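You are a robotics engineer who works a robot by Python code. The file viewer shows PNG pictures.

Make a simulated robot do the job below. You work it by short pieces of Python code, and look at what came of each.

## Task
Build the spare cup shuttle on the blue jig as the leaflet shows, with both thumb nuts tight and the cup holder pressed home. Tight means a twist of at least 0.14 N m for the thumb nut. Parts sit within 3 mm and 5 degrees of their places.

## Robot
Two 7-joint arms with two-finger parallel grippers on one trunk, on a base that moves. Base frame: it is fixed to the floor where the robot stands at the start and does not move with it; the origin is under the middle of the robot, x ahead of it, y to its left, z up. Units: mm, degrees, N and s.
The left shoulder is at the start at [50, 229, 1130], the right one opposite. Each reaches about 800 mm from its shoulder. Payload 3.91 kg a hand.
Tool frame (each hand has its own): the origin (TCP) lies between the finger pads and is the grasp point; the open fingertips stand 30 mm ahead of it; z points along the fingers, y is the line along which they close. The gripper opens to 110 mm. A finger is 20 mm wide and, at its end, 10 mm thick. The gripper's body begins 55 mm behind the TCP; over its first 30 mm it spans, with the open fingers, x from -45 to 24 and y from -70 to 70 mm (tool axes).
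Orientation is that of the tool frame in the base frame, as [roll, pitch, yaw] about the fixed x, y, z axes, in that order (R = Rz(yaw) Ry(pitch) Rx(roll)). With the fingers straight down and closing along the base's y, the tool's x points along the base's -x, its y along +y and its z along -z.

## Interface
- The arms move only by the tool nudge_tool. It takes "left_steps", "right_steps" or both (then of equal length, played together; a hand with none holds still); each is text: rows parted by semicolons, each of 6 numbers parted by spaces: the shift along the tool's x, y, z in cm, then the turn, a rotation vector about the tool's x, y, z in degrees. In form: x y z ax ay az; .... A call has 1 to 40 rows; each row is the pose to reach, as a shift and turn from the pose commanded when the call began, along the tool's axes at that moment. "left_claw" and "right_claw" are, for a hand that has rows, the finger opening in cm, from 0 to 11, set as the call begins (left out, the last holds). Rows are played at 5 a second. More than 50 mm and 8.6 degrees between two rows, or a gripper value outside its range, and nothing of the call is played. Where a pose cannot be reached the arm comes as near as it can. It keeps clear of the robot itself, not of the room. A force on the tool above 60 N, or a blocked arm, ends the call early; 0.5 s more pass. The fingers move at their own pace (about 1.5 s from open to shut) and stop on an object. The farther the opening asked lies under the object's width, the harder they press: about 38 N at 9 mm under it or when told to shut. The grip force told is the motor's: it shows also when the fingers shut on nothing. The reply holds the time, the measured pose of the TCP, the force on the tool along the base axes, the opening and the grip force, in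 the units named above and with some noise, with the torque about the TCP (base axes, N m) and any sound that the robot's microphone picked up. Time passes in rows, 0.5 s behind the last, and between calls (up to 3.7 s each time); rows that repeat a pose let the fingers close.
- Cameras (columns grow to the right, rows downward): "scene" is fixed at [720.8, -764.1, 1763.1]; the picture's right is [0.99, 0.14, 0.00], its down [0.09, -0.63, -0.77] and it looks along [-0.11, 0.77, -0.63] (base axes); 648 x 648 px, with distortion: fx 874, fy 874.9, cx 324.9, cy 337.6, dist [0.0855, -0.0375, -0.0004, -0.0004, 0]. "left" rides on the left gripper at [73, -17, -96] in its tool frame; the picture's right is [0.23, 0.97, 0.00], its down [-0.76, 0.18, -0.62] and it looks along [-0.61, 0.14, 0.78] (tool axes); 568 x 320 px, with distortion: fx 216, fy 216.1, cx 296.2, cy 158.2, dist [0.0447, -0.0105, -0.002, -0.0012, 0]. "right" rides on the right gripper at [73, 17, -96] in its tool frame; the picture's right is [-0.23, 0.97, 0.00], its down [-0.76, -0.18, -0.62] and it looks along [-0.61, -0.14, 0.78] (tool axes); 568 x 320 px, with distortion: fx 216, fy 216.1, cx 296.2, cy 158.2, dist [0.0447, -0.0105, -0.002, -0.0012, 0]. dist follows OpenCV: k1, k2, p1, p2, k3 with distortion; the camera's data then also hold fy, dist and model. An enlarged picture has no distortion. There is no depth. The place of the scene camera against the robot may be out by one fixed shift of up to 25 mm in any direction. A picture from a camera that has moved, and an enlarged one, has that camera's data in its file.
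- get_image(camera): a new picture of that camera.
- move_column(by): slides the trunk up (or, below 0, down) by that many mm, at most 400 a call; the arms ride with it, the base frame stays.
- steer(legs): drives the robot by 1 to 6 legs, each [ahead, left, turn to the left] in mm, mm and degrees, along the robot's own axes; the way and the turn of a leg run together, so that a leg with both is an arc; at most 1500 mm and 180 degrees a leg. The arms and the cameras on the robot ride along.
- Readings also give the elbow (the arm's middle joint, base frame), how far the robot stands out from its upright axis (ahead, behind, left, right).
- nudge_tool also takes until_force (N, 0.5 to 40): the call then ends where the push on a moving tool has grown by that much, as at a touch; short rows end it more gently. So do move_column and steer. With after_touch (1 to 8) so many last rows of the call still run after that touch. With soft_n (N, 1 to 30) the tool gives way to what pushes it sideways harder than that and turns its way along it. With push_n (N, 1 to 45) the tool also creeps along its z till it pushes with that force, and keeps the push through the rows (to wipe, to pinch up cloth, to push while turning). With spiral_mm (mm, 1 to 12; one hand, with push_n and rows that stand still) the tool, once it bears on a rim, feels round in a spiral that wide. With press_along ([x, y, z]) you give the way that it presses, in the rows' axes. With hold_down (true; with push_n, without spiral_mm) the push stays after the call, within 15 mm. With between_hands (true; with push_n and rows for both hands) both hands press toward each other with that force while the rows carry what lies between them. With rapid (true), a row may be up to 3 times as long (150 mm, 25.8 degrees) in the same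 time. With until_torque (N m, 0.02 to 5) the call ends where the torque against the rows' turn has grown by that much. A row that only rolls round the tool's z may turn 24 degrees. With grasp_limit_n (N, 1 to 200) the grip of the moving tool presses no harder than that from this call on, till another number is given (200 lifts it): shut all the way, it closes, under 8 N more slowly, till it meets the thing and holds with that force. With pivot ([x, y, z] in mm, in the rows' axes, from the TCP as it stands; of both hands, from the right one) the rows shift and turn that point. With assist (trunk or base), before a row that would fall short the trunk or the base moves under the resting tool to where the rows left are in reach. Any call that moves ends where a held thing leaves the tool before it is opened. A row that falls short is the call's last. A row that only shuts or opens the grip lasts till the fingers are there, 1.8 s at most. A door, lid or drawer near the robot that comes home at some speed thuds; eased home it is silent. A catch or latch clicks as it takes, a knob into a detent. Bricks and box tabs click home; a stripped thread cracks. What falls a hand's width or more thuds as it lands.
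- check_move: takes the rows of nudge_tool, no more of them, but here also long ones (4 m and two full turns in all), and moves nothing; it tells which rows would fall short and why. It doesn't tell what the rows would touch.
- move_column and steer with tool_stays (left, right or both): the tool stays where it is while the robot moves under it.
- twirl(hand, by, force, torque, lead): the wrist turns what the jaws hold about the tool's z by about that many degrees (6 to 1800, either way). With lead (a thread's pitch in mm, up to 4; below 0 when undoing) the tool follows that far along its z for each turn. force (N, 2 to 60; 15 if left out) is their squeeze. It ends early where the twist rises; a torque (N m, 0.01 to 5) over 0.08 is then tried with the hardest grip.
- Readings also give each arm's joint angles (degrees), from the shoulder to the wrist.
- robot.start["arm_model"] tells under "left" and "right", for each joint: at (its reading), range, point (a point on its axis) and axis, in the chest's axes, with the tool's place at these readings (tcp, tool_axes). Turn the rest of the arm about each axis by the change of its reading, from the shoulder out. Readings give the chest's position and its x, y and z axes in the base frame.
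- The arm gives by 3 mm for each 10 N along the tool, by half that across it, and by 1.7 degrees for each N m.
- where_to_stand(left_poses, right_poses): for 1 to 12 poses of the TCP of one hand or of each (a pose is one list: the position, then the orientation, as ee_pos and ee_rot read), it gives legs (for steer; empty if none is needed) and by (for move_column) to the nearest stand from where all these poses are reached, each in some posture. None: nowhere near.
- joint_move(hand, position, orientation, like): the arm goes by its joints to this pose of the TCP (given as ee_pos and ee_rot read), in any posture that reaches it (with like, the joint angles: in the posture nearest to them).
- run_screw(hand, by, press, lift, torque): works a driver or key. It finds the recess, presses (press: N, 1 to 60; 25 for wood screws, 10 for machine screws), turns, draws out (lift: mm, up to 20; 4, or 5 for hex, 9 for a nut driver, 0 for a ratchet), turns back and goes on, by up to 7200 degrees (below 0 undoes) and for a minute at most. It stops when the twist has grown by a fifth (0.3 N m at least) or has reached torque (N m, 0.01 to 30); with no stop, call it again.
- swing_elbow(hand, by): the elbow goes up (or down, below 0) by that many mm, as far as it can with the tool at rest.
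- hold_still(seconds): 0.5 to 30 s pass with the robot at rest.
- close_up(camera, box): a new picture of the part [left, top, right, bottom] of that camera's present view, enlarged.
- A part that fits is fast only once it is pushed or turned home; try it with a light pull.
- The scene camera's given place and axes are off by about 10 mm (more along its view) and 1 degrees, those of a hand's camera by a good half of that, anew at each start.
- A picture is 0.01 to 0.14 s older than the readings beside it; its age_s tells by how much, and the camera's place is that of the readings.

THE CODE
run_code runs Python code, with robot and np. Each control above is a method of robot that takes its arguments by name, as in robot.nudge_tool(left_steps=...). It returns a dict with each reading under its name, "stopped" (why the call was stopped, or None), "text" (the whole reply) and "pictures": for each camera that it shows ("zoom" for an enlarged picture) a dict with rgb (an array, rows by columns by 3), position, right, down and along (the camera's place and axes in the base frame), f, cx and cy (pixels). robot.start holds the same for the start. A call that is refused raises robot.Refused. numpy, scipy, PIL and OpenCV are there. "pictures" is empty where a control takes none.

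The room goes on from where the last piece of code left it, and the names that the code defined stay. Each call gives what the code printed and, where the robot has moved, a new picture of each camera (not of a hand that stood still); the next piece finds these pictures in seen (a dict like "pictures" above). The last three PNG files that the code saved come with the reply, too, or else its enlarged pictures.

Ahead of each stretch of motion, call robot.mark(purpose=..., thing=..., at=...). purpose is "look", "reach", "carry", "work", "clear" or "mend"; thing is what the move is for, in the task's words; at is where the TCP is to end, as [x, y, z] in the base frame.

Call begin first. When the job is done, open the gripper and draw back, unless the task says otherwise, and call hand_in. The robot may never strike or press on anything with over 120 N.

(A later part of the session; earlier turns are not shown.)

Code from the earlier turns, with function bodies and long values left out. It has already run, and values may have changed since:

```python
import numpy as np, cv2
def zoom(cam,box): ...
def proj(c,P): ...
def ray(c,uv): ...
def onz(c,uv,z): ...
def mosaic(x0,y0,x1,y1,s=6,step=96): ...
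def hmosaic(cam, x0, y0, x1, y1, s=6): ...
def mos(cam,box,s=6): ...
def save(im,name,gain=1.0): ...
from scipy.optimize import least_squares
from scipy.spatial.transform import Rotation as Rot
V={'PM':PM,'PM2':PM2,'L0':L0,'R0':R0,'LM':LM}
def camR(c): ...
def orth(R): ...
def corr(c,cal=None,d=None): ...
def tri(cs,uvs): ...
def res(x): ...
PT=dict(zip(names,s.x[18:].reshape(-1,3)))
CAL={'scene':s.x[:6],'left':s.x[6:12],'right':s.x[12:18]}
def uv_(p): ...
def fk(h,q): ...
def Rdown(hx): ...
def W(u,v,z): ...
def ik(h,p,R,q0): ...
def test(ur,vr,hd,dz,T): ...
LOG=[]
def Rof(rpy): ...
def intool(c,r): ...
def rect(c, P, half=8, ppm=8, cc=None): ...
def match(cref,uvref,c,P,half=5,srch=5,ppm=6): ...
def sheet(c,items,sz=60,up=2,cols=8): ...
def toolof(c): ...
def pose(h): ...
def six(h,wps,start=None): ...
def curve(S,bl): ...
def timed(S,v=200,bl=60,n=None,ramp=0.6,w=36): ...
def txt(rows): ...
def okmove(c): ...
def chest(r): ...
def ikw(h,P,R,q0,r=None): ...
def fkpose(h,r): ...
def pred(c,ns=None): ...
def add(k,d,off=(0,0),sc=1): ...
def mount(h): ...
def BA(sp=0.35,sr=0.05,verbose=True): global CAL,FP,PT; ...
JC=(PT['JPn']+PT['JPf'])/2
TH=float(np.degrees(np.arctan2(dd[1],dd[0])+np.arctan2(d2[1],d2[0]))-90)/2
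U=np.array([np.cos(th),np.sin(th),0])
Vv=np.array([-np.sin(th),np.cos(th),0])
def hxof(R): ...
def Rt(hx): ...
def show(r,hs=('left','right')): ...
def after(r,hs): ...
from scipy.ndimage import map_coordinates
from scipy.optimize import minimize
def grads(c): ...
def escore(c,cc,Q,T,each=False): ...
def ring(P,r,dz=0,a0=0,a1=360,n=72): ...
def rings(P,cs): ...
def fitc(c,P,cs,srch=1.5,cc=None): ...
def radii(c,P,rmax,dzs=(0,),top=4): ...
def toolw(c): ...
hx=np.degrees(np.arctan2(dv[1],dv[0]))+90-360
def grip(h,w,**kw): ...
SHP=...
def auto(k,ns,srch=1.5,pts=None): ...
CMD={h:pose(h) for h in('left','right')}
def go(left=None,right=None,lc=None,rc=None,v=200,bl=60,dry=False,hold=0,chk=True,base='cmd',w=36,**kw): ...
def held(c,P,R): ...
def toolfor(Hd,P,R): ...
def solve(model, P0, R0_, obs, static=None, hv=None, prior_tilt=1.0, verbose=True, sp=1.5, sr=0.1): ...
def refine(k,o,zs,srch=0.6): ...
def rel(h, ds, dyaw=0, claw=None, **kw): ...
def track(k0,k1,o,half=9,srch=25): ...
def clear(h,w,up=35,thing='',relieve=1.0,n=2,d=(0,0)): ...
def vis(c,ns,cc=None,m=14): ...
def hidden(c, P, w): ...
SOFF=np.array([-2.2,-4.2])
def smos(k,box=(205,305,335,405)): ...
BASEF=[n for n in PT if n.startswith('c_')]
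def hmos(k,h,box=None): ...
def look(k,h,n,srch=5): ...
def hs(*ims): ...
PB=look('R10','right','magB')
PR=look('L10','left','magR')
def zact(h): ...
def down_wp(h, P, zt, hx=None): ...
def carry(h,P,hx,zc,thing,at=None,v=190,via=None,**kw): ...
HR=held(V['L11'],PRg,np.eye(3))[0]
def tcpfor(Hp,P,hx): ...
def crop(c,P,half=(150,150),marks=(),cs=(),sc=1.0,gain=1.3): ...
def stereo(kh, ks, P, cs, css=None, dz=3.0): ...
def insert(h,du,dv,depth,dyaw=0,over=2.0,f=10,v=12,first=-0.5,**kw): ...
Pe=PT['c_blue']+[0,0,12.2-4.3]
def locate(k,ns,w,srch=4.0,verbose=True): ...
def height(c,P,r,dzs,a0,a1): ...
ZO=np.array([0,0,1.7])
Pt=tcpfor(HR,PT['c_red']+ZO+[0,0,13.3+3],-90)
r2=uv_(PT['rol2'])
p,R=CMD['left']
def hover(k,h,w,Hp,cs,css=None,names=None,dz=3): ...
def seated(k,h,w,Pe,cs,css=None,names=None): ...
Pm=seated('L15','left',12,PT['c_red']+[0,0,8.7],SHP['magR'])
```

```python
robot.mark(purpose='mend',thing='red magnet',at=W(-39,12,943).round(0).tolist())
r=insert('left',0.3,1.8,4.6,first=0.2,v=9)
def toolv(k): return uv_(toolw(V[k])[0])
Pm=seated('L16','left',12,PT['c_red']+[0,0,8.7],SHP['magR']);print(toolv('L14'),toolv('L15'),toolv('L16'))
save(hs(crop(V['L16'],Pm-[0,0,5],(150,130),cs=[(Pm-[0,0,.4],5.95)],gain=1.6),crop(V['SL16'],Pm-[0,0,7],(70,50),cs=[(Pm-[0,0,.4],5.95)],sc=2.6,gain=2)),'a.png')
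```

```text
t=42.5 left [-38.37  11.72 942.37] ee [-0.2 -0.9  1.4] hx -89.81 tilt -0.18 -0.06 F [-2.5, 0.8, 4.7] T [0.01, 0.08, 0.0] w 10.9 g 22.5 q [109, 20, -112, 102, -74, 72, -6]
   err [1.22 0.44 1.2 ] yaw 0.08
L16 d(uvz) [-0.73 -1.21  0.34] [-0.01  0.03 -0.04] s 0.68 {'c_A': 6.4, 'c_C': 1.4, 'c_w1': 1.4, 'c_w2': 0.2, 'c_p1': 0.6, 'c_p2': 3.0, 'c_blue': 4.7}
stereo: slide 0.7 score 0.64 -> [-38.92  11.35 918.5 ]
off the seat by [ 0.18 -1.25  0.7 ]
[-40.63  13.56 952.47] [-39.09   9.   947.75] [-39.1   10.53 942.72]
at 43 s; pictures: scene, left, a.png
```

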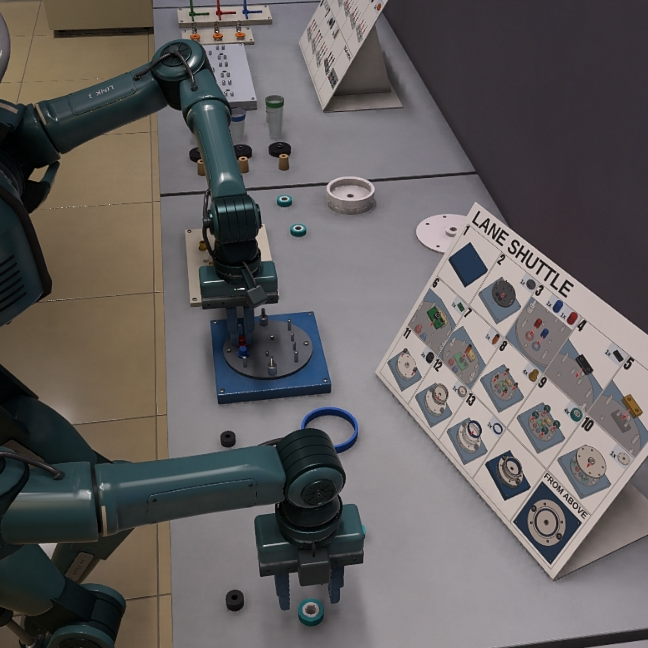

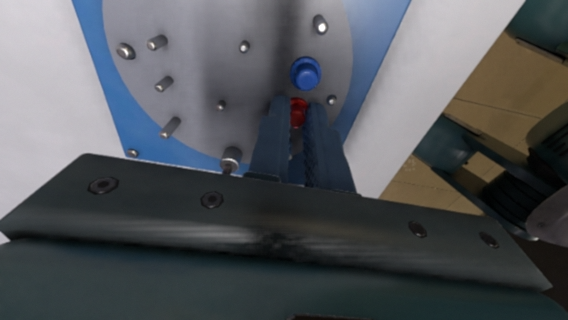

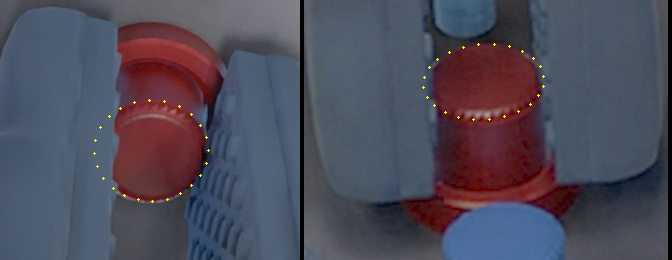

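```python
ns=['c_A','c_C','c_D','c_w1','c_w2','c_p1','c_p2','c_sL','c_B','c_sR']
ims=[]
for k in ('L14','L16','R12'):
    ims.append(sheet(V[k],[(n,proj(corr(V[k]),PT[n])[0]) for n in ns],sz=56,cols=10))
save(np.vstack(ims),'a.png')
```

```text
at 43 s; pictures: a.png
```

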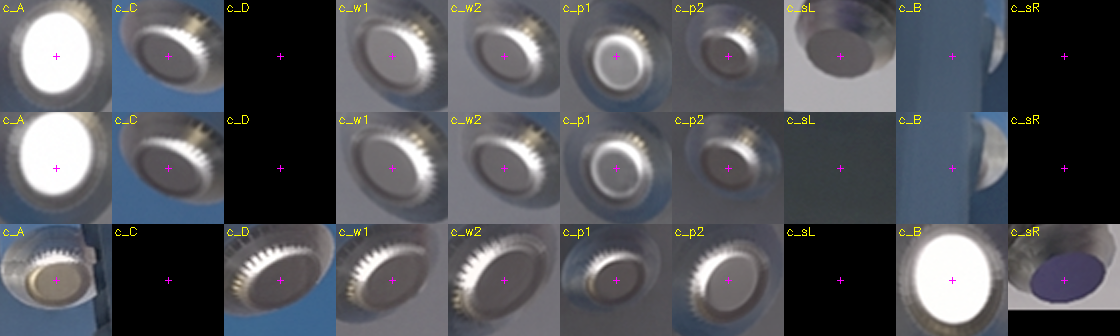

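```python
def pinpts(P,cam,r,ch,H,rt=None):
    # P: middle of the tip; outline of a chamfered pin as seen from cam
    v=cam-P;a=np.degrees(np.arctan2(v@Vv,v@U));dist=np.hypot(v[0],v[1]);L=[]
    L.append(ring(P,r,-ch,a+80,a+280,14))
    if dist>r*2:
        if H>ch+1:
            L.append(ring(P,r,-H,a-65,a+65,10))
            b=np.degrees(np.arccos(r/dist))
            for s_ in(-1,1):
                aa=np.radians(a+s_*b);zz=np.linspace(-ch-0.5,-H+0.5,6)[:,None]
                L.append((P+r*(np.cos(aa)*U+np.sin(aa)*Vv)+zz*np.array([0,0,1.]),np.tile([0,0,1.],(6,1))))
    if rt: L.append(ring(P,rt,0,0,360,12))
    return np.vstack([l[0] for l in L]),np.vstack([l[1] for l in L])
def overlay(c,P,Q,half=90,sc=1.3):
    cc=corr(c);t=crop(c,P,(half,half),sc=sc,gain=1.2);u=proj(cc,P)[0];x0,y0=int(u[0]-half),int(u[1]-half)
    for q_ in (proj(cc,Q)-[x0,y0])*sc: cv2.circle(t,tuple(np.round(q_).astype(int).tolist()),1,(255,0,255),-1)
    return t
ims=[]
for k,n,r_,H in (('R12','c_w1',2.5,14.1),('R12','c_D',3,19.9),('R12','c_p1',2.5,7.7),('R12','c_B',3,19.9),('L14','c_w2',2.5,14.1)):
    Q,T=pinpts(PT[n],corr(V[k])['position'],r_,1.3,H,r_-1.3);ims.append(overlay(V[k],PT[n]-[0,0,H/2],Q,half=100,sc=1.25))
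save(hs(*ims),'a.png')
```

```text
at 43 s; pictures: a.png
```

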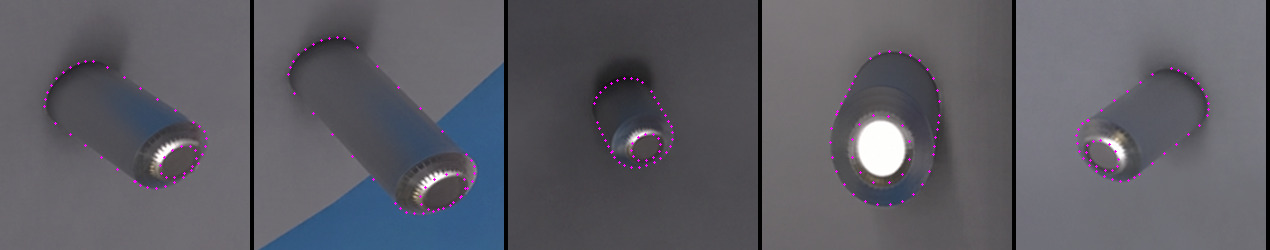

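```python
TY=dict(ax=[3.0,1.3,924.2],w=[2.5,1.2,918.4],p=[2.5,1.2,912.1],stud=[3.0,1.2,935.1],so=[7.2,0.5,920.3],ring=[9.5,0.3,909.1],plate=[69.,0.,904.3])
EL={n:dict(t=t,xy=uv_(PT[n])[:2]) for n,t in dict(c_A='ax',c_B='ax',c_C='ax',c_D='ax',c_w1='w',c_w2='w',c_p1='p',c_p2='p',c_sL='stud',c_sR='stud',c_red='ring',c_blue='ring').items()}
EL['c_p1']['xy']=np.array([-3,-19.]);EL['soL']=dict(t='so',xy=np.array([0,60.]));EL['soR']=dict(t='so',xy=np.array([0,-60.]));EL['plate']=dict(t='plate',xy=np.zeros(2))
OCC=[('cyl',-39.1,-12.6,6.3,918),('cyl',-39.1,12.6,6.3,918)]
def elpts(n,cam,EL_=None,TY_=None):
    EL_=EL_ or EL;TY_=TY_ or TY;e=EL_[n];r,ch,zt=TY_[e['t']];P=W(*e['xy'],zt)
    if e['t']=='plate': return ring(P,r,0,0,360,90)
    zb=TY_['so'][2] if e['t']=='stud' else TY_['plate'][2]
    return pinpts(P,cam,r,ch,zt-zb)
def uvs(Q): return np.stack([(Q-JC)@U,(Q-JC)@Vv,Q[...,2]],-1)
def seen_mask(c,Q,w,own=None,occ=None,hand=True):
    cc=corr(c);o=cc['position'];uv=proj(cc,Q);H_,W_=c['rgb'].shape[:2]
    ok=((Q-o)@cc['along']>20)&(uv[:,0]>12)&(uv[:,0]<W_-12)&(uv[:,1]>12)&(uv[:,1]<H_-12)
    ii=np.clip(uv.astype(int),0,[W_-1,H_-1]);ok&=c['rgb'][np.maximum(ii[:,1]-12,0),ii[:,0]].max(1)>0
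    d=o-Q;L=np.linalg.norm(d,axis=1,keepdims=True);S=Q[:,None]+(d/L)[:,None]*np.r_[np.arange(1,40,.8),np.arange(40,125,2.)][None,:,None];Su=uvs(S)
    ob=[('cyl',*e['xy'],TY[e['t']][0]+0.5,TY[e['t']][2]+0.3) for n,e in EL.items() if n!=own and e['t']!='plate' and not(own and EL[own]['t']=='stud' and e['t']=='so')]+(OCC if occ is None else occ)
    for x in ob:
        if x[0]=='cyl': ok&=~((np.hypot(Su[...,0]-x[1],Su[...,1]-x[2])<x[3])&(Su[...,2]<x[4])&(Su[...,2]>(x[5] if len(x)>5 else 0))).any(1)
        else: ok&=~((np.abs(Su[...,0]-x[1])<x[3])&(np.abs(Su[...,1]-x[2])<x[4])&(Su[...,2]<x[5])&(Su[...,2]>(x[6] if len(x)>6 else 0))).any(1)
    if hand:
        p,R=toolw(c if c['name']!='scene' else hand);T=(S-p)@R;ay=np.abs(T[...,1])-w/2
        ok&=~(((np.abs(T[...,0])<12)&(T[...,2]<31)&(ay>-1.5)&(ay<np.where(T[...,2]>8,13,18)))|((T[...,2]<-53)&(T[...,0]<25.5)&(T[...,0]>-47))).any(1)
    return ok
def edges(c,cc,Q,T,R):
    G=grads(c);uv=proj(cc,Q);t=proj(cc,Q+0.01*T)-uv;t/=np.linalg.norm(t,axis=1,keepdims=True);N=np.stack([t[:,1],-t[:,0]],1)
    s=np.arange(-R,R+.01,0.25);g=0
    for a in(-2,0,2):
        X=uv[:,None]+s[None,:,None]*N[:,None]+a*t[:,None];g=g+np.array([map_coordinates(G[...,i],[X[...,1],X[...,0]],order=1) for i in range(3)])/3
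    nx,ny=N[:,:1],N[:,1:];gn=np.maximum(g[0]*nx*nx+2*g[1]*nx*ny+g[2]*ny*ny,0);q=np.sqrt(gn)*(gn/(g[0]+g[2]+1e-5))**2
    pk=np.zeros_like(q,bool);pk[:,1:-1]=(q[:,1:-1]>=q[:,:-2])&(q[:,1:-1]>q[:,2:]);qq=q*pk*np.exp(-0.5*(s/(0.8*R))**2);j=qq.argmax(1);st=qq.max(1)
    return uv+s[j][:,None]*N,N,np.clip(st/0.08,0,1)*(st>0.02)
def samples(c,w,occ=None,els=None,hand=True):
    cam=corr(c)['position'];out={}
    for n in els or EL:
        Q,T=elpts(n,cam);m=seen_mask(c,Q,w,n,occ,hand)
        if m.sum()>2: out[n]=m
    return cam,out
def stackq(cam,ms,EL_=None,TY_=None):
    L=[(elpts(n,cam,EL_,TY_),m) for n,m in ms.items()];return np.vstack([l[0][m] for l,m in L]),np.vstack([l[1][m] for l,m in L])
rob=lambda e:e/(1+e*e/1.5)**0.4
VW={'L9':110,'R12':11,'R13':11,'L14':11,'L15':11,'L16':11}
tys=list(TY);els=list(EL)
def unpack(x):
    T_={t:np.array(TY[t])+x[3*i:3*i+3] for i,t in enumerate(tys)};o=3*len(tys)
    E_={n:dict(t=EL[n]['t'],xy=EL[n]['xy']+x[o+2*i:o+2*i+2]) for i,n in enumerate(els)};o+=2*len(els)
    return T_,E_,{k:V[k]['d']+x[o+6*i:o+6*i+6] for i,k in enumerate(VW)}
NOM={n:EL[n]['xy'].copy() for n in EL}
for R_ in (12,8,5,4,3):
    dat={}
    for k,w in VW.items():
        cam,ms=samples(V[k],w);Q,T=stackq(cam,ms);dat[k]=(cam,ms)+edges(V[k],corr(V[k]),Q,T,R_)
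    def res(x):
        T_,E_,D_=unpack(x);r=[x[:3*len(tys)]/0.5,np.array([(T_['ax'][2]-924.2)/0.02,x[3*tys.index('plate')+1]])]+[(E_[n]['xy']-NOM[n])/0.15 for n in els]
        for k,(cam,ms,E,N,wt) in dat.items():
            r+=[D_[k][:3]/2.5,D_[k][3:]/0.12,0.6*wt*rob(((proj(corr(V[k],CAL,D_[k]),stackq(cam,ms,E_,T_)[0])-E)*N).sum(1))]
        return np.concatenate(r)
    s=least_squares(res,np.zeros(3*len(tys)+2*len(els)+6*len(VW)),max_nfev=6);TY,EL,D_=unpack(s.x)
    for k in VW: V[k]['d']=D_[k]
print({t:np.round(v,2).tolist() for t,v in TY.items()});print({n:e['xy'].round(2).tolist() for n,e in EL.items()})
for k,(cam,ms,E,N,wt) in dat.items():
    e=((proj(corr(V[k]),stackq(cam,ms)[0])-E)*N).sum(1)[wt>0.3];print(k,len(wt),len(e),'median |e| %.2f'%np.median(np.abs(e)),V[k]['d'],toolv(k))
```

```text
{'ax': [2.99, 0.73, 924.2], 'w': [2.48, 1.06, 918.54], 'p': [2.5, 0.92, 912.38], 'stud': [2.98, 1.13, 935.17], 'so': [7.06, 0.85, 919.72], 'ring': [9.25, -0.01, 909.41], 'plate': [69.03, 0.0, 904.63]}
{'c_A': [-39.06, -39.12], 'c_B': [-39.14, 39.11], 'c_C': [38.98, 39.18], 'c_D': [39.14, -38.98], 'c_w1': [40.09, -10.91], 'c_w2': [40.04, 11.14], 'c_p1': [-2.95, -19.0], 'c_p2': [9.0, 19.11], 'c_sL': [-0.04, 60.0], 'c_sR': [0.13, -59.96], 'c_red': [-39.12, 12.56], 'c_blue': [-39.07, -12.56], 'soL': [-0.21, 59.51], 'soR': [0.06, -60.03], 'plate': [-0.06, 0.04]}
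L9 439 430 median |e| 0.27 [ 0.4  -0.29 -1.1   0.07 -0.04 -0.06] [ -2.79  11.34 979.45]
R12 337 327 median |e| 0.27 [-0.97 -0.15 -1.73 -0.12 -0.1  -0.13] [-40.39 -13.14 948.31]
R13 322 316 median |e| 0.27 [-0.02  0.23 -2.33  0.04  0.01 -0.06] [-39.25 -14.43 942.39]
L14 339 336 median |e| 0.29 [-0.02 -0.16 -1.    0.09  0.05 -0.05] [-40.74  13.44 953.05]
L15 311 307 median |e| 0.27 [ 0.49 -0.25  0.32  0.05 -0.08 -0.12] [-39.2    9.18 948.09]
L16 302 298 median |e| 0.27 [-0.65 -1.37  0.68  0.07  0.01 -0.2 ] [-39.16  10.79 943.12]
at 43 s; pictures: none, as the robot has not moved
```

```python
for rr in LOG[-5:]: print(rr['time'],list(rr['pictures']),uv_(rr['right_ee_pos']),rr['right_joint angles'],uv_(rr['left_ee_pos']),rr['left_joint angles'])
PLZ=TY['plate'][2]
for n in BASEF: PT[n]=W(*EL[n]['xy'],TY[EL[n]['t']][2])
def locate(k,w,occ=None,els=None,verbose=True,srch=3.5):
    c=V[k];c['d']=np.array([0,0,-1.,0,0,0]);cam,ms=samples(c,w,occ,els);Q,T=stackq(cam,ms);cc=corr(c)
    g=np.arange(-srch,srch+.01,0.3);ax=Q.mean(0)-cam;ax=ax/-ax[2]
    D=np.array([a*U+b*Vv+z*ax for a in g for b in g for z in np.arange(-3,3.1,1.0)])
    s=np.concatenate([escore(c,cc,(Q[None]+Dk[:,None]).reshape(-1,3),np.tile(T,(len(Dk),1)),True).reshape(len(Dk),-1).mean(1) for Dk in np.array_split(D,8)])
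    x=c['d']-np.r_[D[s.argmax()],0,0,0]
    for R_ in(8,5,4,3,3):
        c['d']=x;cam,ms=samples(c,w,occ,els);Q,T=stackq(cam,ms);E,N,wt=edges(c,corr(c),Q,T,R_)
        f=lambda x:((proj(corr(c,CAL,x),Q)-E)*N).sum(1)
        x=least_squares(lambda x:np.r_[x[:3]/2.5,x[3:]/0.12,0.6*wt*rob(f(x))],x).x
    c['d']=x;e=np.abs(f(x))[wt>0.3]
    if verbose: print(k,'n',len(e),'med %.2f'%np.median(e),'in1px %.2f'%(e<1).mean(),'d',np.array([x[:3]@U,x[:3]@Vv,x[2]]),x[3:],'tool',toolv(k))
    return x
for k in('L14','L16','R13'): locate(k,11)
Pm,s=fitc(V['L16'],PT['c_red']+[0,0,8.5],SHP['magR'],2);Pm=stereo('L16','SL16',Pm,SHP['magR'])
r=clear('left',17,up=45,thing='red magnet',relieve=1.5)
for n in('pad1','pad2','br1','br2','sock','pcbh1','pcbh2','coil','bu1','bu2','bu3','bu4','T1'): print(n,uv_(PT[n]),end='; ')
```

```text
32.3 [] [-37.98 -14.65 942.9 ] [100.6, 10.8, -102.3, 92.8, -80.0, 79.2, -18.4] [193.45 343.37 918.3 ] [96.6, 38.1, -114.2, 44.0, -71.7, 79.9, -78.4]
34.7 [] [-39.29 -15.49 986.4 ] [104.2, 11.4, -98.9, 92.3, -76.2, 83.5, -19.3] [193.76 343.38 918.  ] [96.6, 38.1, -114.2, 44.0, -71.7, 80.0, -78.4]
38.6 [] [  -1.51 -457.5   940.6 ] [99.7, 57.0, -105.6, 74.3, -82.8, 84.2, -82.1] [-39.75  12.78 955.2 ] [109.7, 20.9, -111.0, 102.7, -74.5, 73.2, -5.5]
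40.6 [] [  -1.51 -457.5   940.6 ] [99.7, 57.0, -105.6, 74.3, -82.8, 84.3, -82.1] [-39.12   8.17 950.2 ] [110.0, 19.8, -112.2, 102.2, -74.4, 71.7, -5.4]
42.5 [] [  -1.76 -457.31  940.9 ] [99.7, 57.0, -105.6, 74.3, -82.8, 84.2, -82.1] [-38.59  10.83 943.8 ] [109.2, 19.8, -112.5, 101.7, -74.4, 71.7, -5.9]
L14 n 334 med 0.26 in1px 0.86 d [-0.08 -0.14 -1.  ] [ 0.08  0.04 -0.05] tool [-40.75  13.45 953.05]
L16 n 298 med 0.26 in1px 0.86 d [-1.04 -1.11  0.67] [ 0.07  0.01 -0.2 ] tool [-39.16  10.79 943.12]
R13 n 316 med 0.26 in1px 0.90 d [ 0.05  0.23 -2.34] [ 0.04  0.   -0.06] tool [-39.25 -14.43 942.38]
stereo: slide -0.2 score 0.64 -> [-39.13  12.3  917.71]
t=45.0 left [-39.29  11.4  986.95] ee [ 2.  -1.2  1. ] hx -89.94 tilt -0.10 -0.14 F [-1.0, 0.2, 0.0] T [0.0, 0.0, -0.04] w 16.8 g 0.1 q [113, 21, -109, 101, -70, 76, -7]
pad1 [-17.2  182.94 896.6 ]; pad2 [  3.02 178.28 903.4 ]; br1 [-49.61 319.42 897.48]; br2 [-38.27 338.36 897.28]; sock [-14.31 244.8  901.43]; pcbh1 [-20.39 226.54 891.66]; pcbh2 [ -2.36 261.87 892.09]; coil [  4.78 357.62 910.25]; bu1 [-87.1  182.71 904.15]; bu2 [-72.43 245.1  904.15]; bu3 [-63.55 284.12 904.16]; bu4 [-85.32 315.41 904.15]; T1 [-106.99  162.99  890.85];
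at 45 s; pictures: scene, left
```

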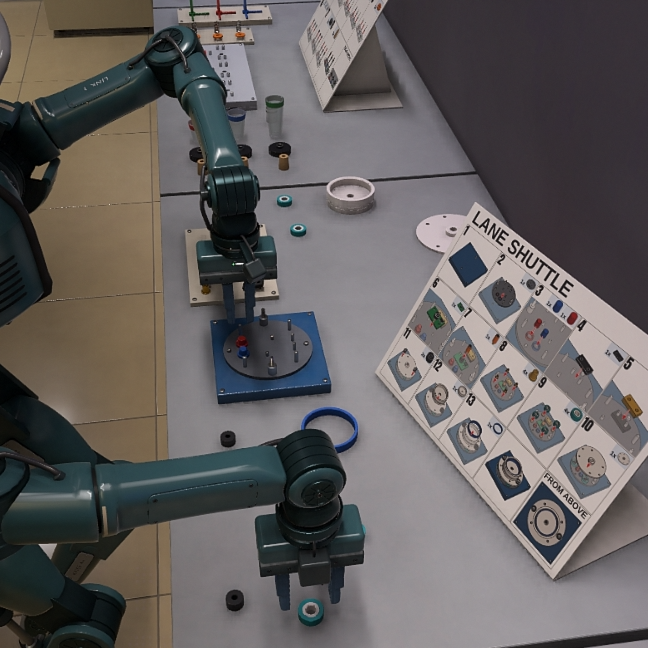

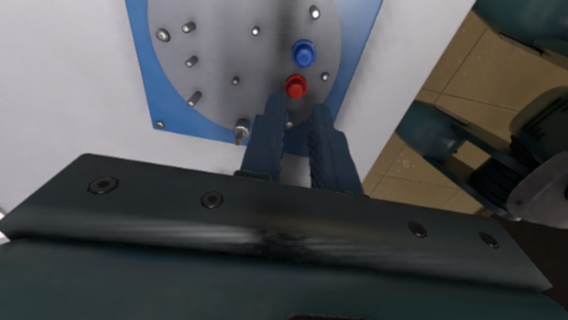

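```python
def frame_from(p1,p2):
    x=(p2-p1)/np.linalg.norm(p2-p1);y=np.cross([0,0,1.],x);y/=np.linalg.norm(y);return (p1+p2)/2,np.stack([x,y,np.cross(x,y)],1)
def seg(a,b,n): 
    t=np.linspace(0.08,0.92,n)[:,None];return a+(b-a)*t,np.tile((b-a)/np.linalg.norm(b-a),(n,1))
def boxl(dims,holes,caml):
    # outline of a plate in its own frame (z=0 on its top)
    a,b,h=dims[0]/2,dims[1]/2,dims[2];C=[np.array(c,float) for c in((a,b,0),(-a,b,0),(-a,-b,0),(a,-b,0))];L=[];dn=np.array([0,0,-h])
    for i in range(4):
        p,q=C[i],C[(i+1)%4];n=int(np.linalg.norm(q-p)/1.5);L.append(seg(p,q,n));mid=(p+q)/2
        if (caml-mid)@mid>0.15*np.linalg.norm(mid)*np.linalg.norm(caml-mid): L.append(seg(p+dn,q+dn,n))
    t=np.linspace(0,2*np.pi,20,endpoint=False)[:,None]
    for x,y,r_,z in holes: L.append((np.c_[x+r_*np.cos(t),y+r_*np.sin(t),z+0*t],np.c_[-np.sin(t),np.cos(t),0*t]))
    return np.vstack([l[0] for l in L]),np.vstack([l[1] for l in L])
def fitbody(views,P,R,fn,par,sp=(3,3,3),sr=(3,3,3),spar=None,Rs=(14,9,5,3,3),verbose=True):
    # views: {name:(opening or None, hand view for the mask)}; fn(par,caml) gives the outline in the body's frame
    par=np.array(par,float);spar=np.full(len(par),1e-3) if spar is None else np.array(spar,float);x=np.zeros(6+len(par))
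    gp=lambda x:(P+x[0]*U+x[1]*Vv+[0,0,x[2]],Rot.from_rotvec(np.radians(x[3]*U+x[4]*Vv+[0,0,x[5]])).as_matrix()@R,par+x[6:])
    for R_ in Rs:
        dat=[];P1,R1,p1=gp(x)
        for k,(w,hv) in views.items():
            c=V[k];cc=corr(c);cl=R1.T@(cc['position']-P1);Q,T=fn(p1,cl);Q=P1+Q@R1.T;T=T@R1.T
            m=seen_mask(c,Q,w or 0,occ=[],hand=(V[hv] if hv else False));E,N,wt=edges(c,cc,Q[m],T[m],R_*(0.6 if c['name']=='scene' and R_>4 else 1));dat.append((k,cc,cl,m,E,N,wt))
        def res(x,det=False):
            P2,R2,p2=gp(x);r=[x/np.r_[sp,sr,spar]];D={}
            for k,cc,cl,m,E,N,wt in dat:
                Q=fn(p2,cl)[0]
                if len(Q)!=len(m): Q=fn(p1,cl)[0]
                e=((proj(cc,P2+Q[m]@R2.T)-E)*N).sum(1);r.append(0.6*wt*rob(e));D[k]=(int((wt>.3).sum()),round(float(np.median(np.abs(e[wt>.3]))),2))
            return D if det else np.concatenate(r)
        x=least_squares(res,x).x
    P1,R1,p1=gp(x)
    if verbose: print(res(x,True),'body',uv_(P1),'yaw %.2f tilt %.2f %.2f'%(hxof(R1),np.degrees(np.arcsin(R1[:,2]@U)),np.degrees(np.arcsin(R1[:,2]@Vv))),p1)
    return P1,R1,p1
def ovb(k,P,R,fn,par,half=(220,160),sc=1.0,gain=1.6,marks=(),at=None):
    c=V[k];cc=corr(c);Q=P+fn(par,R.T@(cc['position']-P))[0]@R.T;at=P if at is None else at;t=crop(c,at,half,sc=sc,gain=gain,marks=marks);u=proj(cc,at)[0];x0,y0=int(u[0]-half[0]),int(u[1]-half[1])
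    for q_ in (proj(cc,Q)-[x0,y0])*sc: cv2.circle(t,tuple(np.round(q_).astype(int).tolist()),1,(255,255,0),-1)
    return t
def blk(p,cl):
    Q,T=boxl((40,17,p[2]),[(11,0,p[3],0),(-11,0,p[3],0)],cl);n=len(Q)-40;Q=Q.copy();Q[:n,0]*=p[0]/40;Q[:n,1]*=p[1]/17;return Q,T
Pp,Rp=frame_from(PT['pad1'],PT['pad2'])
Pp,Rp,padp=fitbody({k:(None,None) for k in('PM','L0','R0','R1','L1')},Pp,Rp,blk,[40,17,6,3],spar=[3,2,2,.5],sr=(5,3,3))
Rg=np.stack([Rp[:,0],-Rp[:,1],-Rp[:,2]],1);n_=Rp[:,2]
robot.mark(purpose='reach',thing='black pad',at=(Pp+26*n_).round(0).tolist())
r=go(left=[(Pp+n_*90,Rg),(Pp+n_*48,Rg)],lc=32,v=170,bl=35,w=42)
hmos('L17','left',[170,0,430,170]);S17=smos('S17',(190,225,290,310));S17['cx']-=SOFF[0];S17['cy']-=SOFF[1]
save(hs(ovb('L17',Pp,Rp,blk,padp,half=(260,220)),ovb('PM',Pp,Rp,blk,padp,half=(90,70),sc=3)),'a.png')
```

```text
{'PM': (129, 0.39), 'L0': (130, 0.33), 'R0': (129, 0.25), 'R1': (123, 0.88), 'L1': (131, 1.29)} body [ -6.89 180.87 899.83] yaw -11.46 tilt -16.14 3.65 [40.18 15.9   5.89  2.93]
t=48.0 left [-19.51 184.12 948.44] ee [ 0.8 -1.9  0.3] hx -11.72 tilt 15.58 -3.27 F [-0.2, -0.4, 0.7] T [-0.01, 0.02, 0.03] w 31.7 g 0.0 q [119, 55, -124, 126, -97, 66, 67]
   err [0.71 0.19 2.6 ] yaw -0.26
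at 48 s; pictures: scene, left, a.png
```

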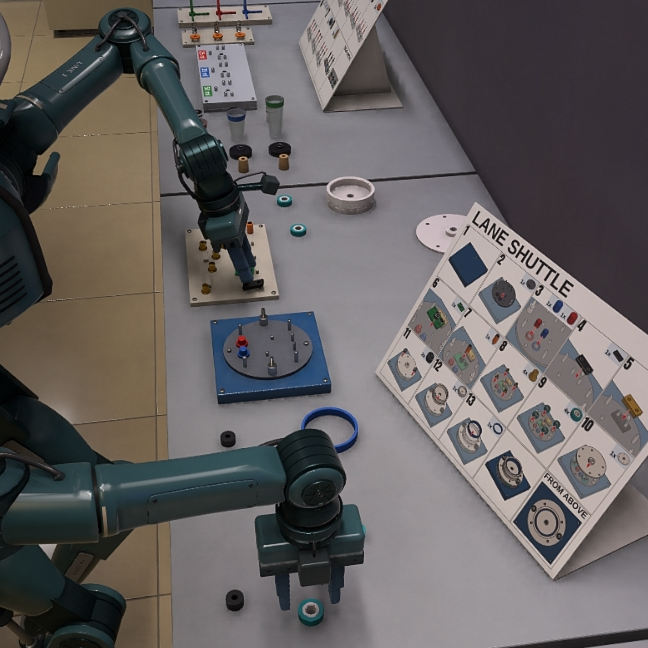

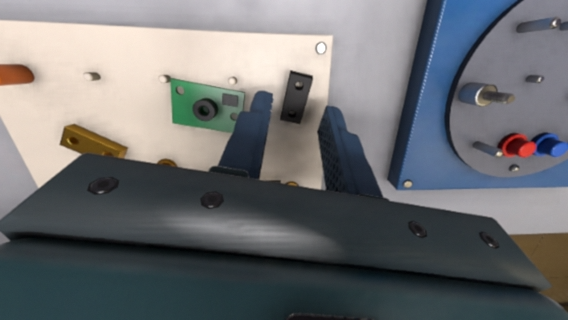

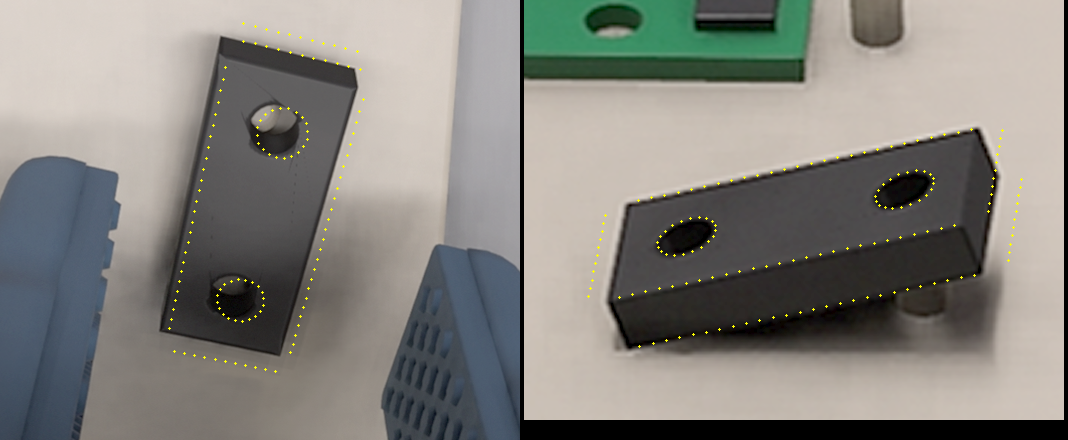

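```python
def blk(p,cl):
    Q,T=boxl((36,16,p[2]),[(11,0,p[3],0),(-11,0,p[3],0)],cl);n=len(Q)-40;Q=Q.copy();Q[:n,0]*=p[0]/36;Q[:n,1]*=p[1]/16;return Q,T
Pp,Rp,padp=fitbody({k:(None,None) for k in('PM','L0','R0')},Pp,Rp,blk,[36,16,6,2.9],spar=[1,1,1,.5],sr=(5,3,3),Rs=(7,5,3,3))
Pp2,Rp2,_=fitbody({'L17':(None,None)},Pp+1.1*Vv,Rp,blk,[36,16,6,padp[3]],sp=(2,2,1),sr=(.7,.7,1.5),Rs=(10,6,4,3))
def down6(h,Pt,Rt_,frac=0.45):
    # correct the commanded pose by the way from the seen pose to the wanted one
    p,R=pose(h);pc,Rc=CMD[h];d=Pt-p;ax=Rt_[:,2];al=(d@ax)*ax;R2=Rt_@R.T@Rc
    return [(pc+d-al*(1-frac),R2),(pc+d,R2)]
n_=Rp2[:,2];Rg=np.stack([Rp2[:,0],-Rp2[:,1],-Rp2[:,2]],1)
r=go(left=down6('left',Pp2+n_*25.3,Rg),v=55,bl=8)
hmos('L18','left',[190,30,410,170])
Pp3,Rp3,_=fitbody({'L18':(32,'L18')},Pp2,Rp2,blk,[36,16,6,padp[3]],sp=(2,2,1),sr=(.7,.7,1),Rs=(12,7,4,3));Hp=held(V['L18'],Pp3,Rp3);print(Hp[0],np.degrees(Rot.from_matrix(Hp[1]@np.diag([1,-1,-1])).as_rotvec()))
assert 23.5<Hp[0][2]<27 and abs(Hp[0][1])<3
r=grip('left',9)
hmos('L19','left',[190,30,410,170]);V['L19']['d']=np.zeros(6);p,R=toolof(V['L19'])
Pp4,Rp4,_=fitbody({'L19':(15,'L19')},p+R@(Hp[0]*[1,0,1]),R@np.diag([1,-1,-1]),blk,[36,16,6,padp[3]],sp=(1.5,1.5,.7),sr=(1,1,1),Rs=(12,7,4,3));Hp=held(V['L19'],Pp4,Rp4);print(Hp[0],np.degrees(Rot.from_matrix(Hp[1]@np.diag([1,-1,-1])).as_rotvec()))
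save(ovb('L19',Pp4,Rp4,blk,[36,16,6,padp[3]],half=(230,220)),'a.png')
```

```text
{'PM': (141, 0.26), 'L0': (132, 0.3), 'R0': (130, 0.23)} body [ -7.   180.8  899.88] yaw -11.69 tilt -16.50 3.26 [35.67 15.79  5.99  2.86]
{'L17': (116, 0.38)} body [ -6.51 181.96 899.89] yaw -11.62 tilt -16.97 3.67 [36.   16.    6.    2.86]
t=49.6 left [-14.11 183.67 924.24] ee [ 0.3 -1.7 -0.8] hx -11.57 tilt 16.54 -3.92 F [0.2, -0.2, -0.5] T [-0.02, 0.0, 0.03] w 31.7 g 0.1 q [116, 55, -125, 125, -102, 63, 69]
   err [0.5  0.29 2.81] yaw -0.21
{'L18': (115, 0.23)} body [ -6.63 182.47 899.88] yaw -11.64 tilt -16.86 3.63 [36.   16.    6.    2.86]
[ 0.   -0.55 25.51] [0.3  0.02 0.06]
t=50.7 left [-13.99 183.73 924.15] ee [ 0.3 -1.7 -0.8] hx -11.58 tilt 16.53 -3.93 F [-0.4, 0.7, -0.4] T [-0.02, 0.01, 0.05] w 15.4 g 24.0 q [116, 55, -125, 125, -102, 63, 69]
{'L19': (59, 0.35)} body [ -6.71 182.28 900.16] yaw -11.15 tilt -16.46 4.25 [36.   16.    6.    2.86]
[-0.02 -0.27 25.11] [-0.37 -0.24 -0.41]
at 51 s; pictures: scene, left, a.png
```

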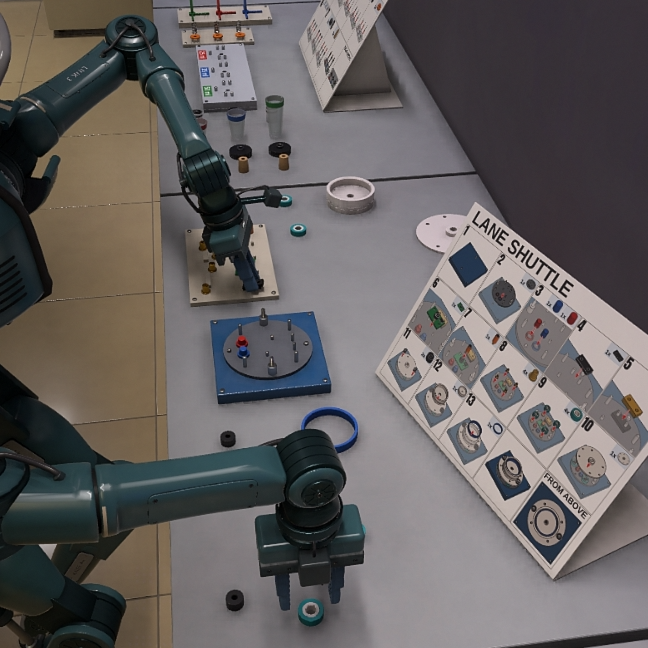

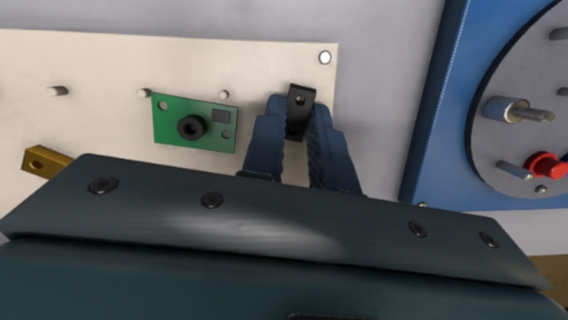

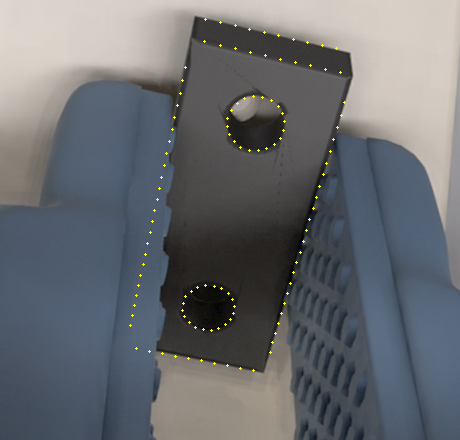

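```python
def rebase(h,f=1.0):
    p,R=pose(h);r=[x for x in LOG if h+'_ee_pos' in x][-1];p=(p+np.array(r[h+'_ee_pos']))/2;CMD[h]=(CMD[h][0]+f*(p-CMD[h][0]),CMD[h][1])
ZO=np.array([0,0,1.0])
def Ry(a): return Rot.from_euler('z',TH+a,degrees=True).as_matrix()
rebase('left')
WC=(PT['c_w1']+PT['c_w2'])/2
Hp=(Hp[0],np.diag([1.,-1,-1]))
Pt,Rr=toolfor(Hp,WC+ZO+[0,0,6+3.5],Ry(-90));p,R=CMD['left']
robot.mark(purpose='carry',thing='black pad',at=(Pt-[0,0,16]).round(0).tolist())
r=go(left=[(p-R[:,2]*12+[0,0,45],R),(np.r_[Pt[:2],993],Rr),(Pt,Rr)],v=170,bl=25,w=42)
def hoverb(k,h,w,Hd,fn,par,occ=(),**kw):
    hmos(k,h,[130,0,470,190]);smos('S'+k);p,R=toolof(V[k]);P0=uv_(p+R@Hd[0])
    locate(k,w,OCC+[(o[0],P0[0],P0[1],*o[1:-2],P0[2]+o[-2],P0[2]+o[-1]) for o in occ]);p,R=toolw(V[k])
    P,Rb,_=fitbody({k:(w,k),'S'+k:(w,k)},p+R@Hd[0],R@Hd[1],fn,par,**dict(dict(sp=(1,1,.8),sr=(1,1,1),Rs=(8,5,3,3)),**kw));print('in hand',held(V[k],P,Rb)[0]);return P,Rb
PADP=[36,16,6,2.86]
P,Rb=hoverb('L20','left',15.4,Hp,blk,PADP,occ=[('box',9,19,1,-7)]);print('offset',uv_(WC)-uv_(P))
save(hs(ovb('L20',P,Rb,blk,PADP,half=(200,230),marks=[PT['c_w1'],PT['c_w2']]),ovb('SL20',P,Rb,blk,PADP,half=(70,85),sc=2.7,marks=[PT['c_w1'],PT['c_D']],at=P-[0,0,8])),'a.png')
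```

```text
t=54.2 left [ 38.73   1.6  951.19] ee [ 1.2 -1.2  0.2] hx -90.01 tilt -0.23 -0.06 F [0.3, -0.3, -0.3] T [-0.01, 0.01, -0.01] w 15.4 g 24.6 q [104, 16, -109, 82, -74, 78, -20]
   err [-1.07  1.51 -2.95] yaw -0.01
L20 n 291 med 0.49 in1px 0.80 d [ 0.14 -0.63 -0.51] [ 0.05 -0.06 -0.21] tool [ 39.22   1.09 950.7 ]
{'L20': (59, 0.71), 'SL20': (73, 0.37)} body [ 39.33   1.6  924.45] yaw -89.91 tilt 0.92 -0.83 [36.   16.    6.    2.86]
in hand [-0.52 -0.17 26.25]
offset [ 0.74 -1.48 -5.91]
at 54 s; pictures: scene, left, a.png
```

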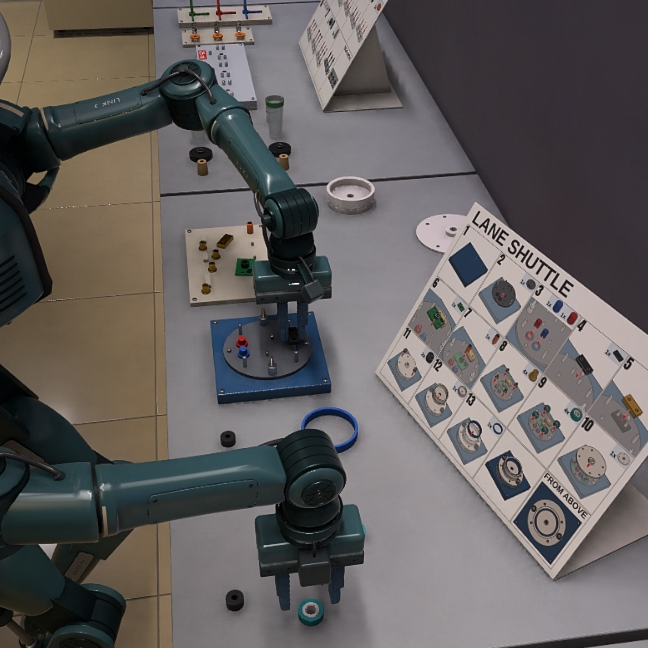

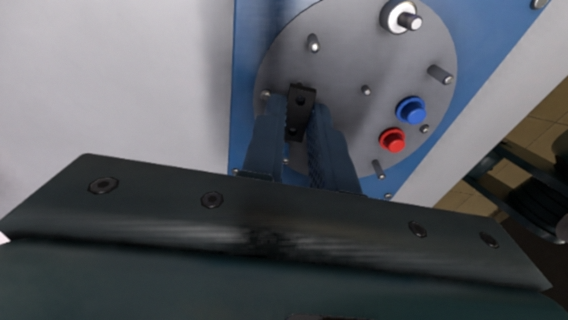

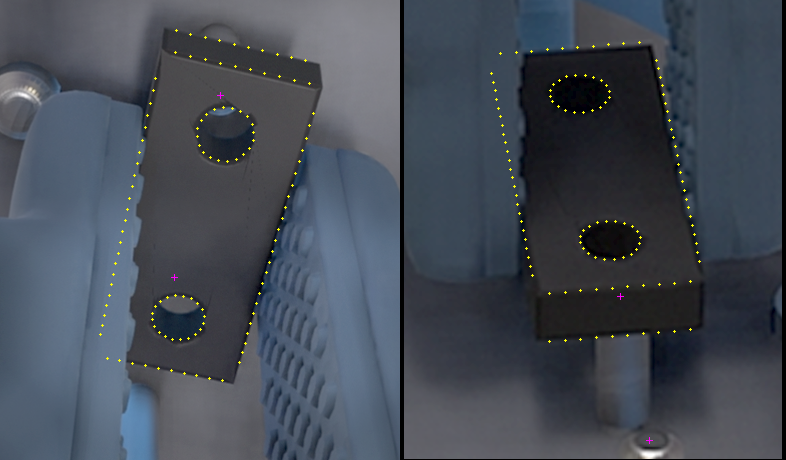

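```python
r=insert('left',0.7,-0.9,11,over=0,first=0.0,v=11)
P,Rb=hoverb('L21','left',15.4,held(V['L20'],P,Rb),blk,PADP,occ=[('box',9,19,1,-7)]);print('offset',uv_(WC)-uv_(P),'above seat',P[2]-6-PLZ)
save(hs(ovb('L21',P,Rb,blk,PADP,half=(200,230),sc=.7),ovb('SL21',P,Rb,blk,PADP,half=(110,70),sc=2.3,at=P-[0,0,3])),'a.png')
```

```text
t=56.1 left [ 40.37  -1.52 940.94] ee [ 1.5 -2.   2.7] hx -90.04 tilt -0.26 0.51 F [0.2, 0.6, 0.0] T [0.01, -0.03, 0.0] w 15.4 g 24.4 q [103, 15, -110, 81, -74, 77, -20]
   err [-0.13 -0.71 -2.2 ] yaw -0.04
L21 n 303 med 0.50 in1px 0.82 d [-0.14  0.89 -0.31] [0.01 0.01 0.05] tool [ 40.17  -0.62 940.64]
{'L21': (46, 0.39), 'SL21': (47, 0.49)} body [ 40.22   0.1  914.44] yaw -89.77 tilt 1.56 -1.86 [36.   16.    6.    2.86]
in hand [-0.49 -0.18 26.2 ]
offset [-0.16  0.01  4.09] above seat 3.810015243618409
at 56 s; pictures: scene, left, a.png
```

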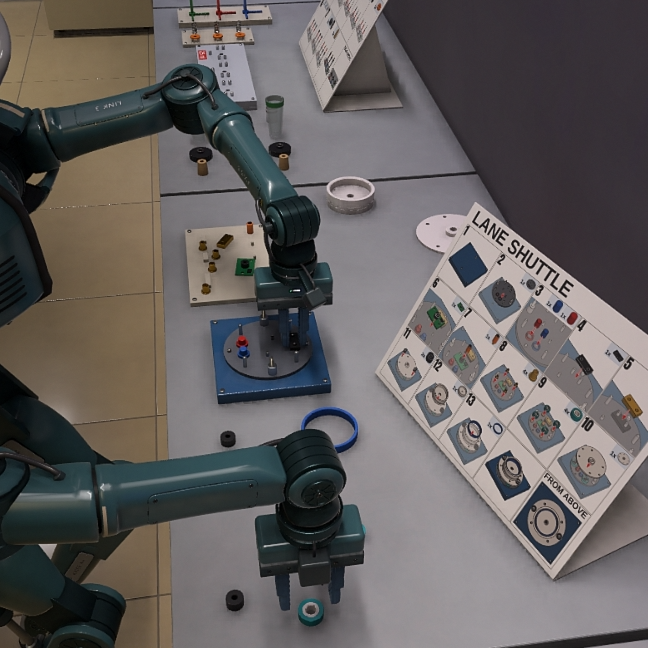

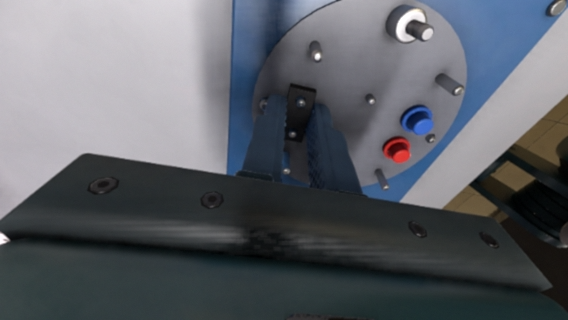

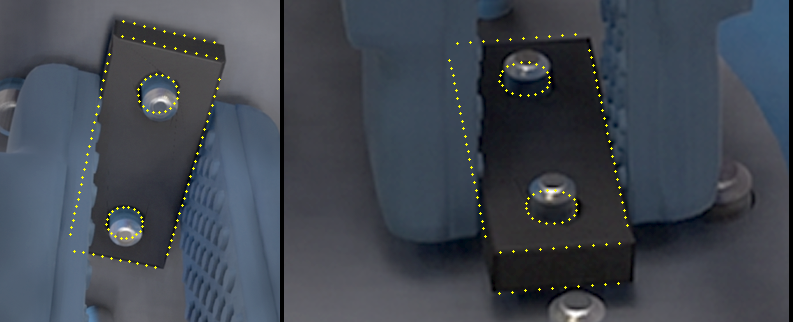

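```python
r=clear('left',20,up=48,thing='black pad',relieve=0.0,n=1)
hmos('L22','left',[130,0,470,190]);smos('SL22');locate('L22',20,OCC+[('box',40,0,8.5,18.5,911.5)])
P,Rb,_=fitbody({'L22':(20,'L22'),'SL22':(20,'L22')},W(40.1,0.1,PLZ+6),Ry(-90),blk,PADP,sp=(.5,.5,2),sr=(2,2,1),Rs=(8,5,3,3));print('pad above seat',P[2]-6-PLZ)
im1=ovb('SL22',P,Rb,blk,PADP,half=(70,70),sc=2.3)
Pw,Rw=frame_from(PT['br1'],PT['br2']);Rw=Ry(hxof(Rw))
Pw,Rw,wp_=fitbody({k:(None,None) for k in('PM','L0','L1','L2')},Pw,Rw,blk,[36,16,8.5,2.9],spar=[1,1,2,.5],sr=(.3,.3,3),Rs=(9,7,5,3,3))
assert abs(P[2]-6-PLZ)<1
hx=hxof(Rw)-180;robot.mark(purpose='reach',thing='brass weight',at=(Pw+[0,0,24]).round(0).tolist())
r=go(left=[(Pw+[0,0,88],hx),(Pw+[0,0,50],hx)],lc=30,v=190,bl=35)
hmos('L23','left',[170,0,430,170])
Pw2,Rw2,_=fitbody({'L23':(30,'L23')},Pw+1.0*Vv,Rw,blk,[36,16,wp_[2],2.86],sp=(2,2,1),sr=(.3,.3,1.5),Rs=(16,10,6,4,3))
save(hs(im1,ovb('L23',Pw2,Rw2,blk,[36,16,wp_[2],2.86],half=(220,200),sc=.8,gain=1.2)),'a.png')
```

```text
t=57.9 left [ 41.99  -1.86 989.99] ee [0.4 0.5 2. ] hx -90.03 tilt -0.32 0.39 F [0.5, -0.4, 0.1] T [-0.04, 0.0, 0.02] w 20.5 g 0.0 q [108, 15, -108, 80, -70, 82, -21]
L22 n 357 med 0.47 in1px 0.90 d [-0.74  0.83 -0.31] [ 0.09 -0.09  0.08] tool [ 41.34  -0.96 989.72]
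{'L22': (80, 0.99), 'SL22': (89, 0.62)} body [ 39.98   0.34 909.32] yaw -90.12 tilt -0.96 -0.34 [36.   16.    6.    2.86]
pad above seat -1.3121717194953817
{'PM': (142, 0.26), 'L0': (118, 0.27), 'L1': (142, 0.74), 'L2': (132, 0.22)} body [-43.72 328.65 897.41] yaw 58.71 tilt 0.01 0.14 [35.92 15.88  7.91  2.9 ]
Traceback (most recent call last):
  File "code47", line 8, in <module>
    assert abs(P[2]-6-PLZ)<1
           ^^^^^^^^^^^^^^^^^
AssertionError
at 58 s; pictures: scene, left, 780_zoom.png, 781_zoom.png, 782_zoom.png
```

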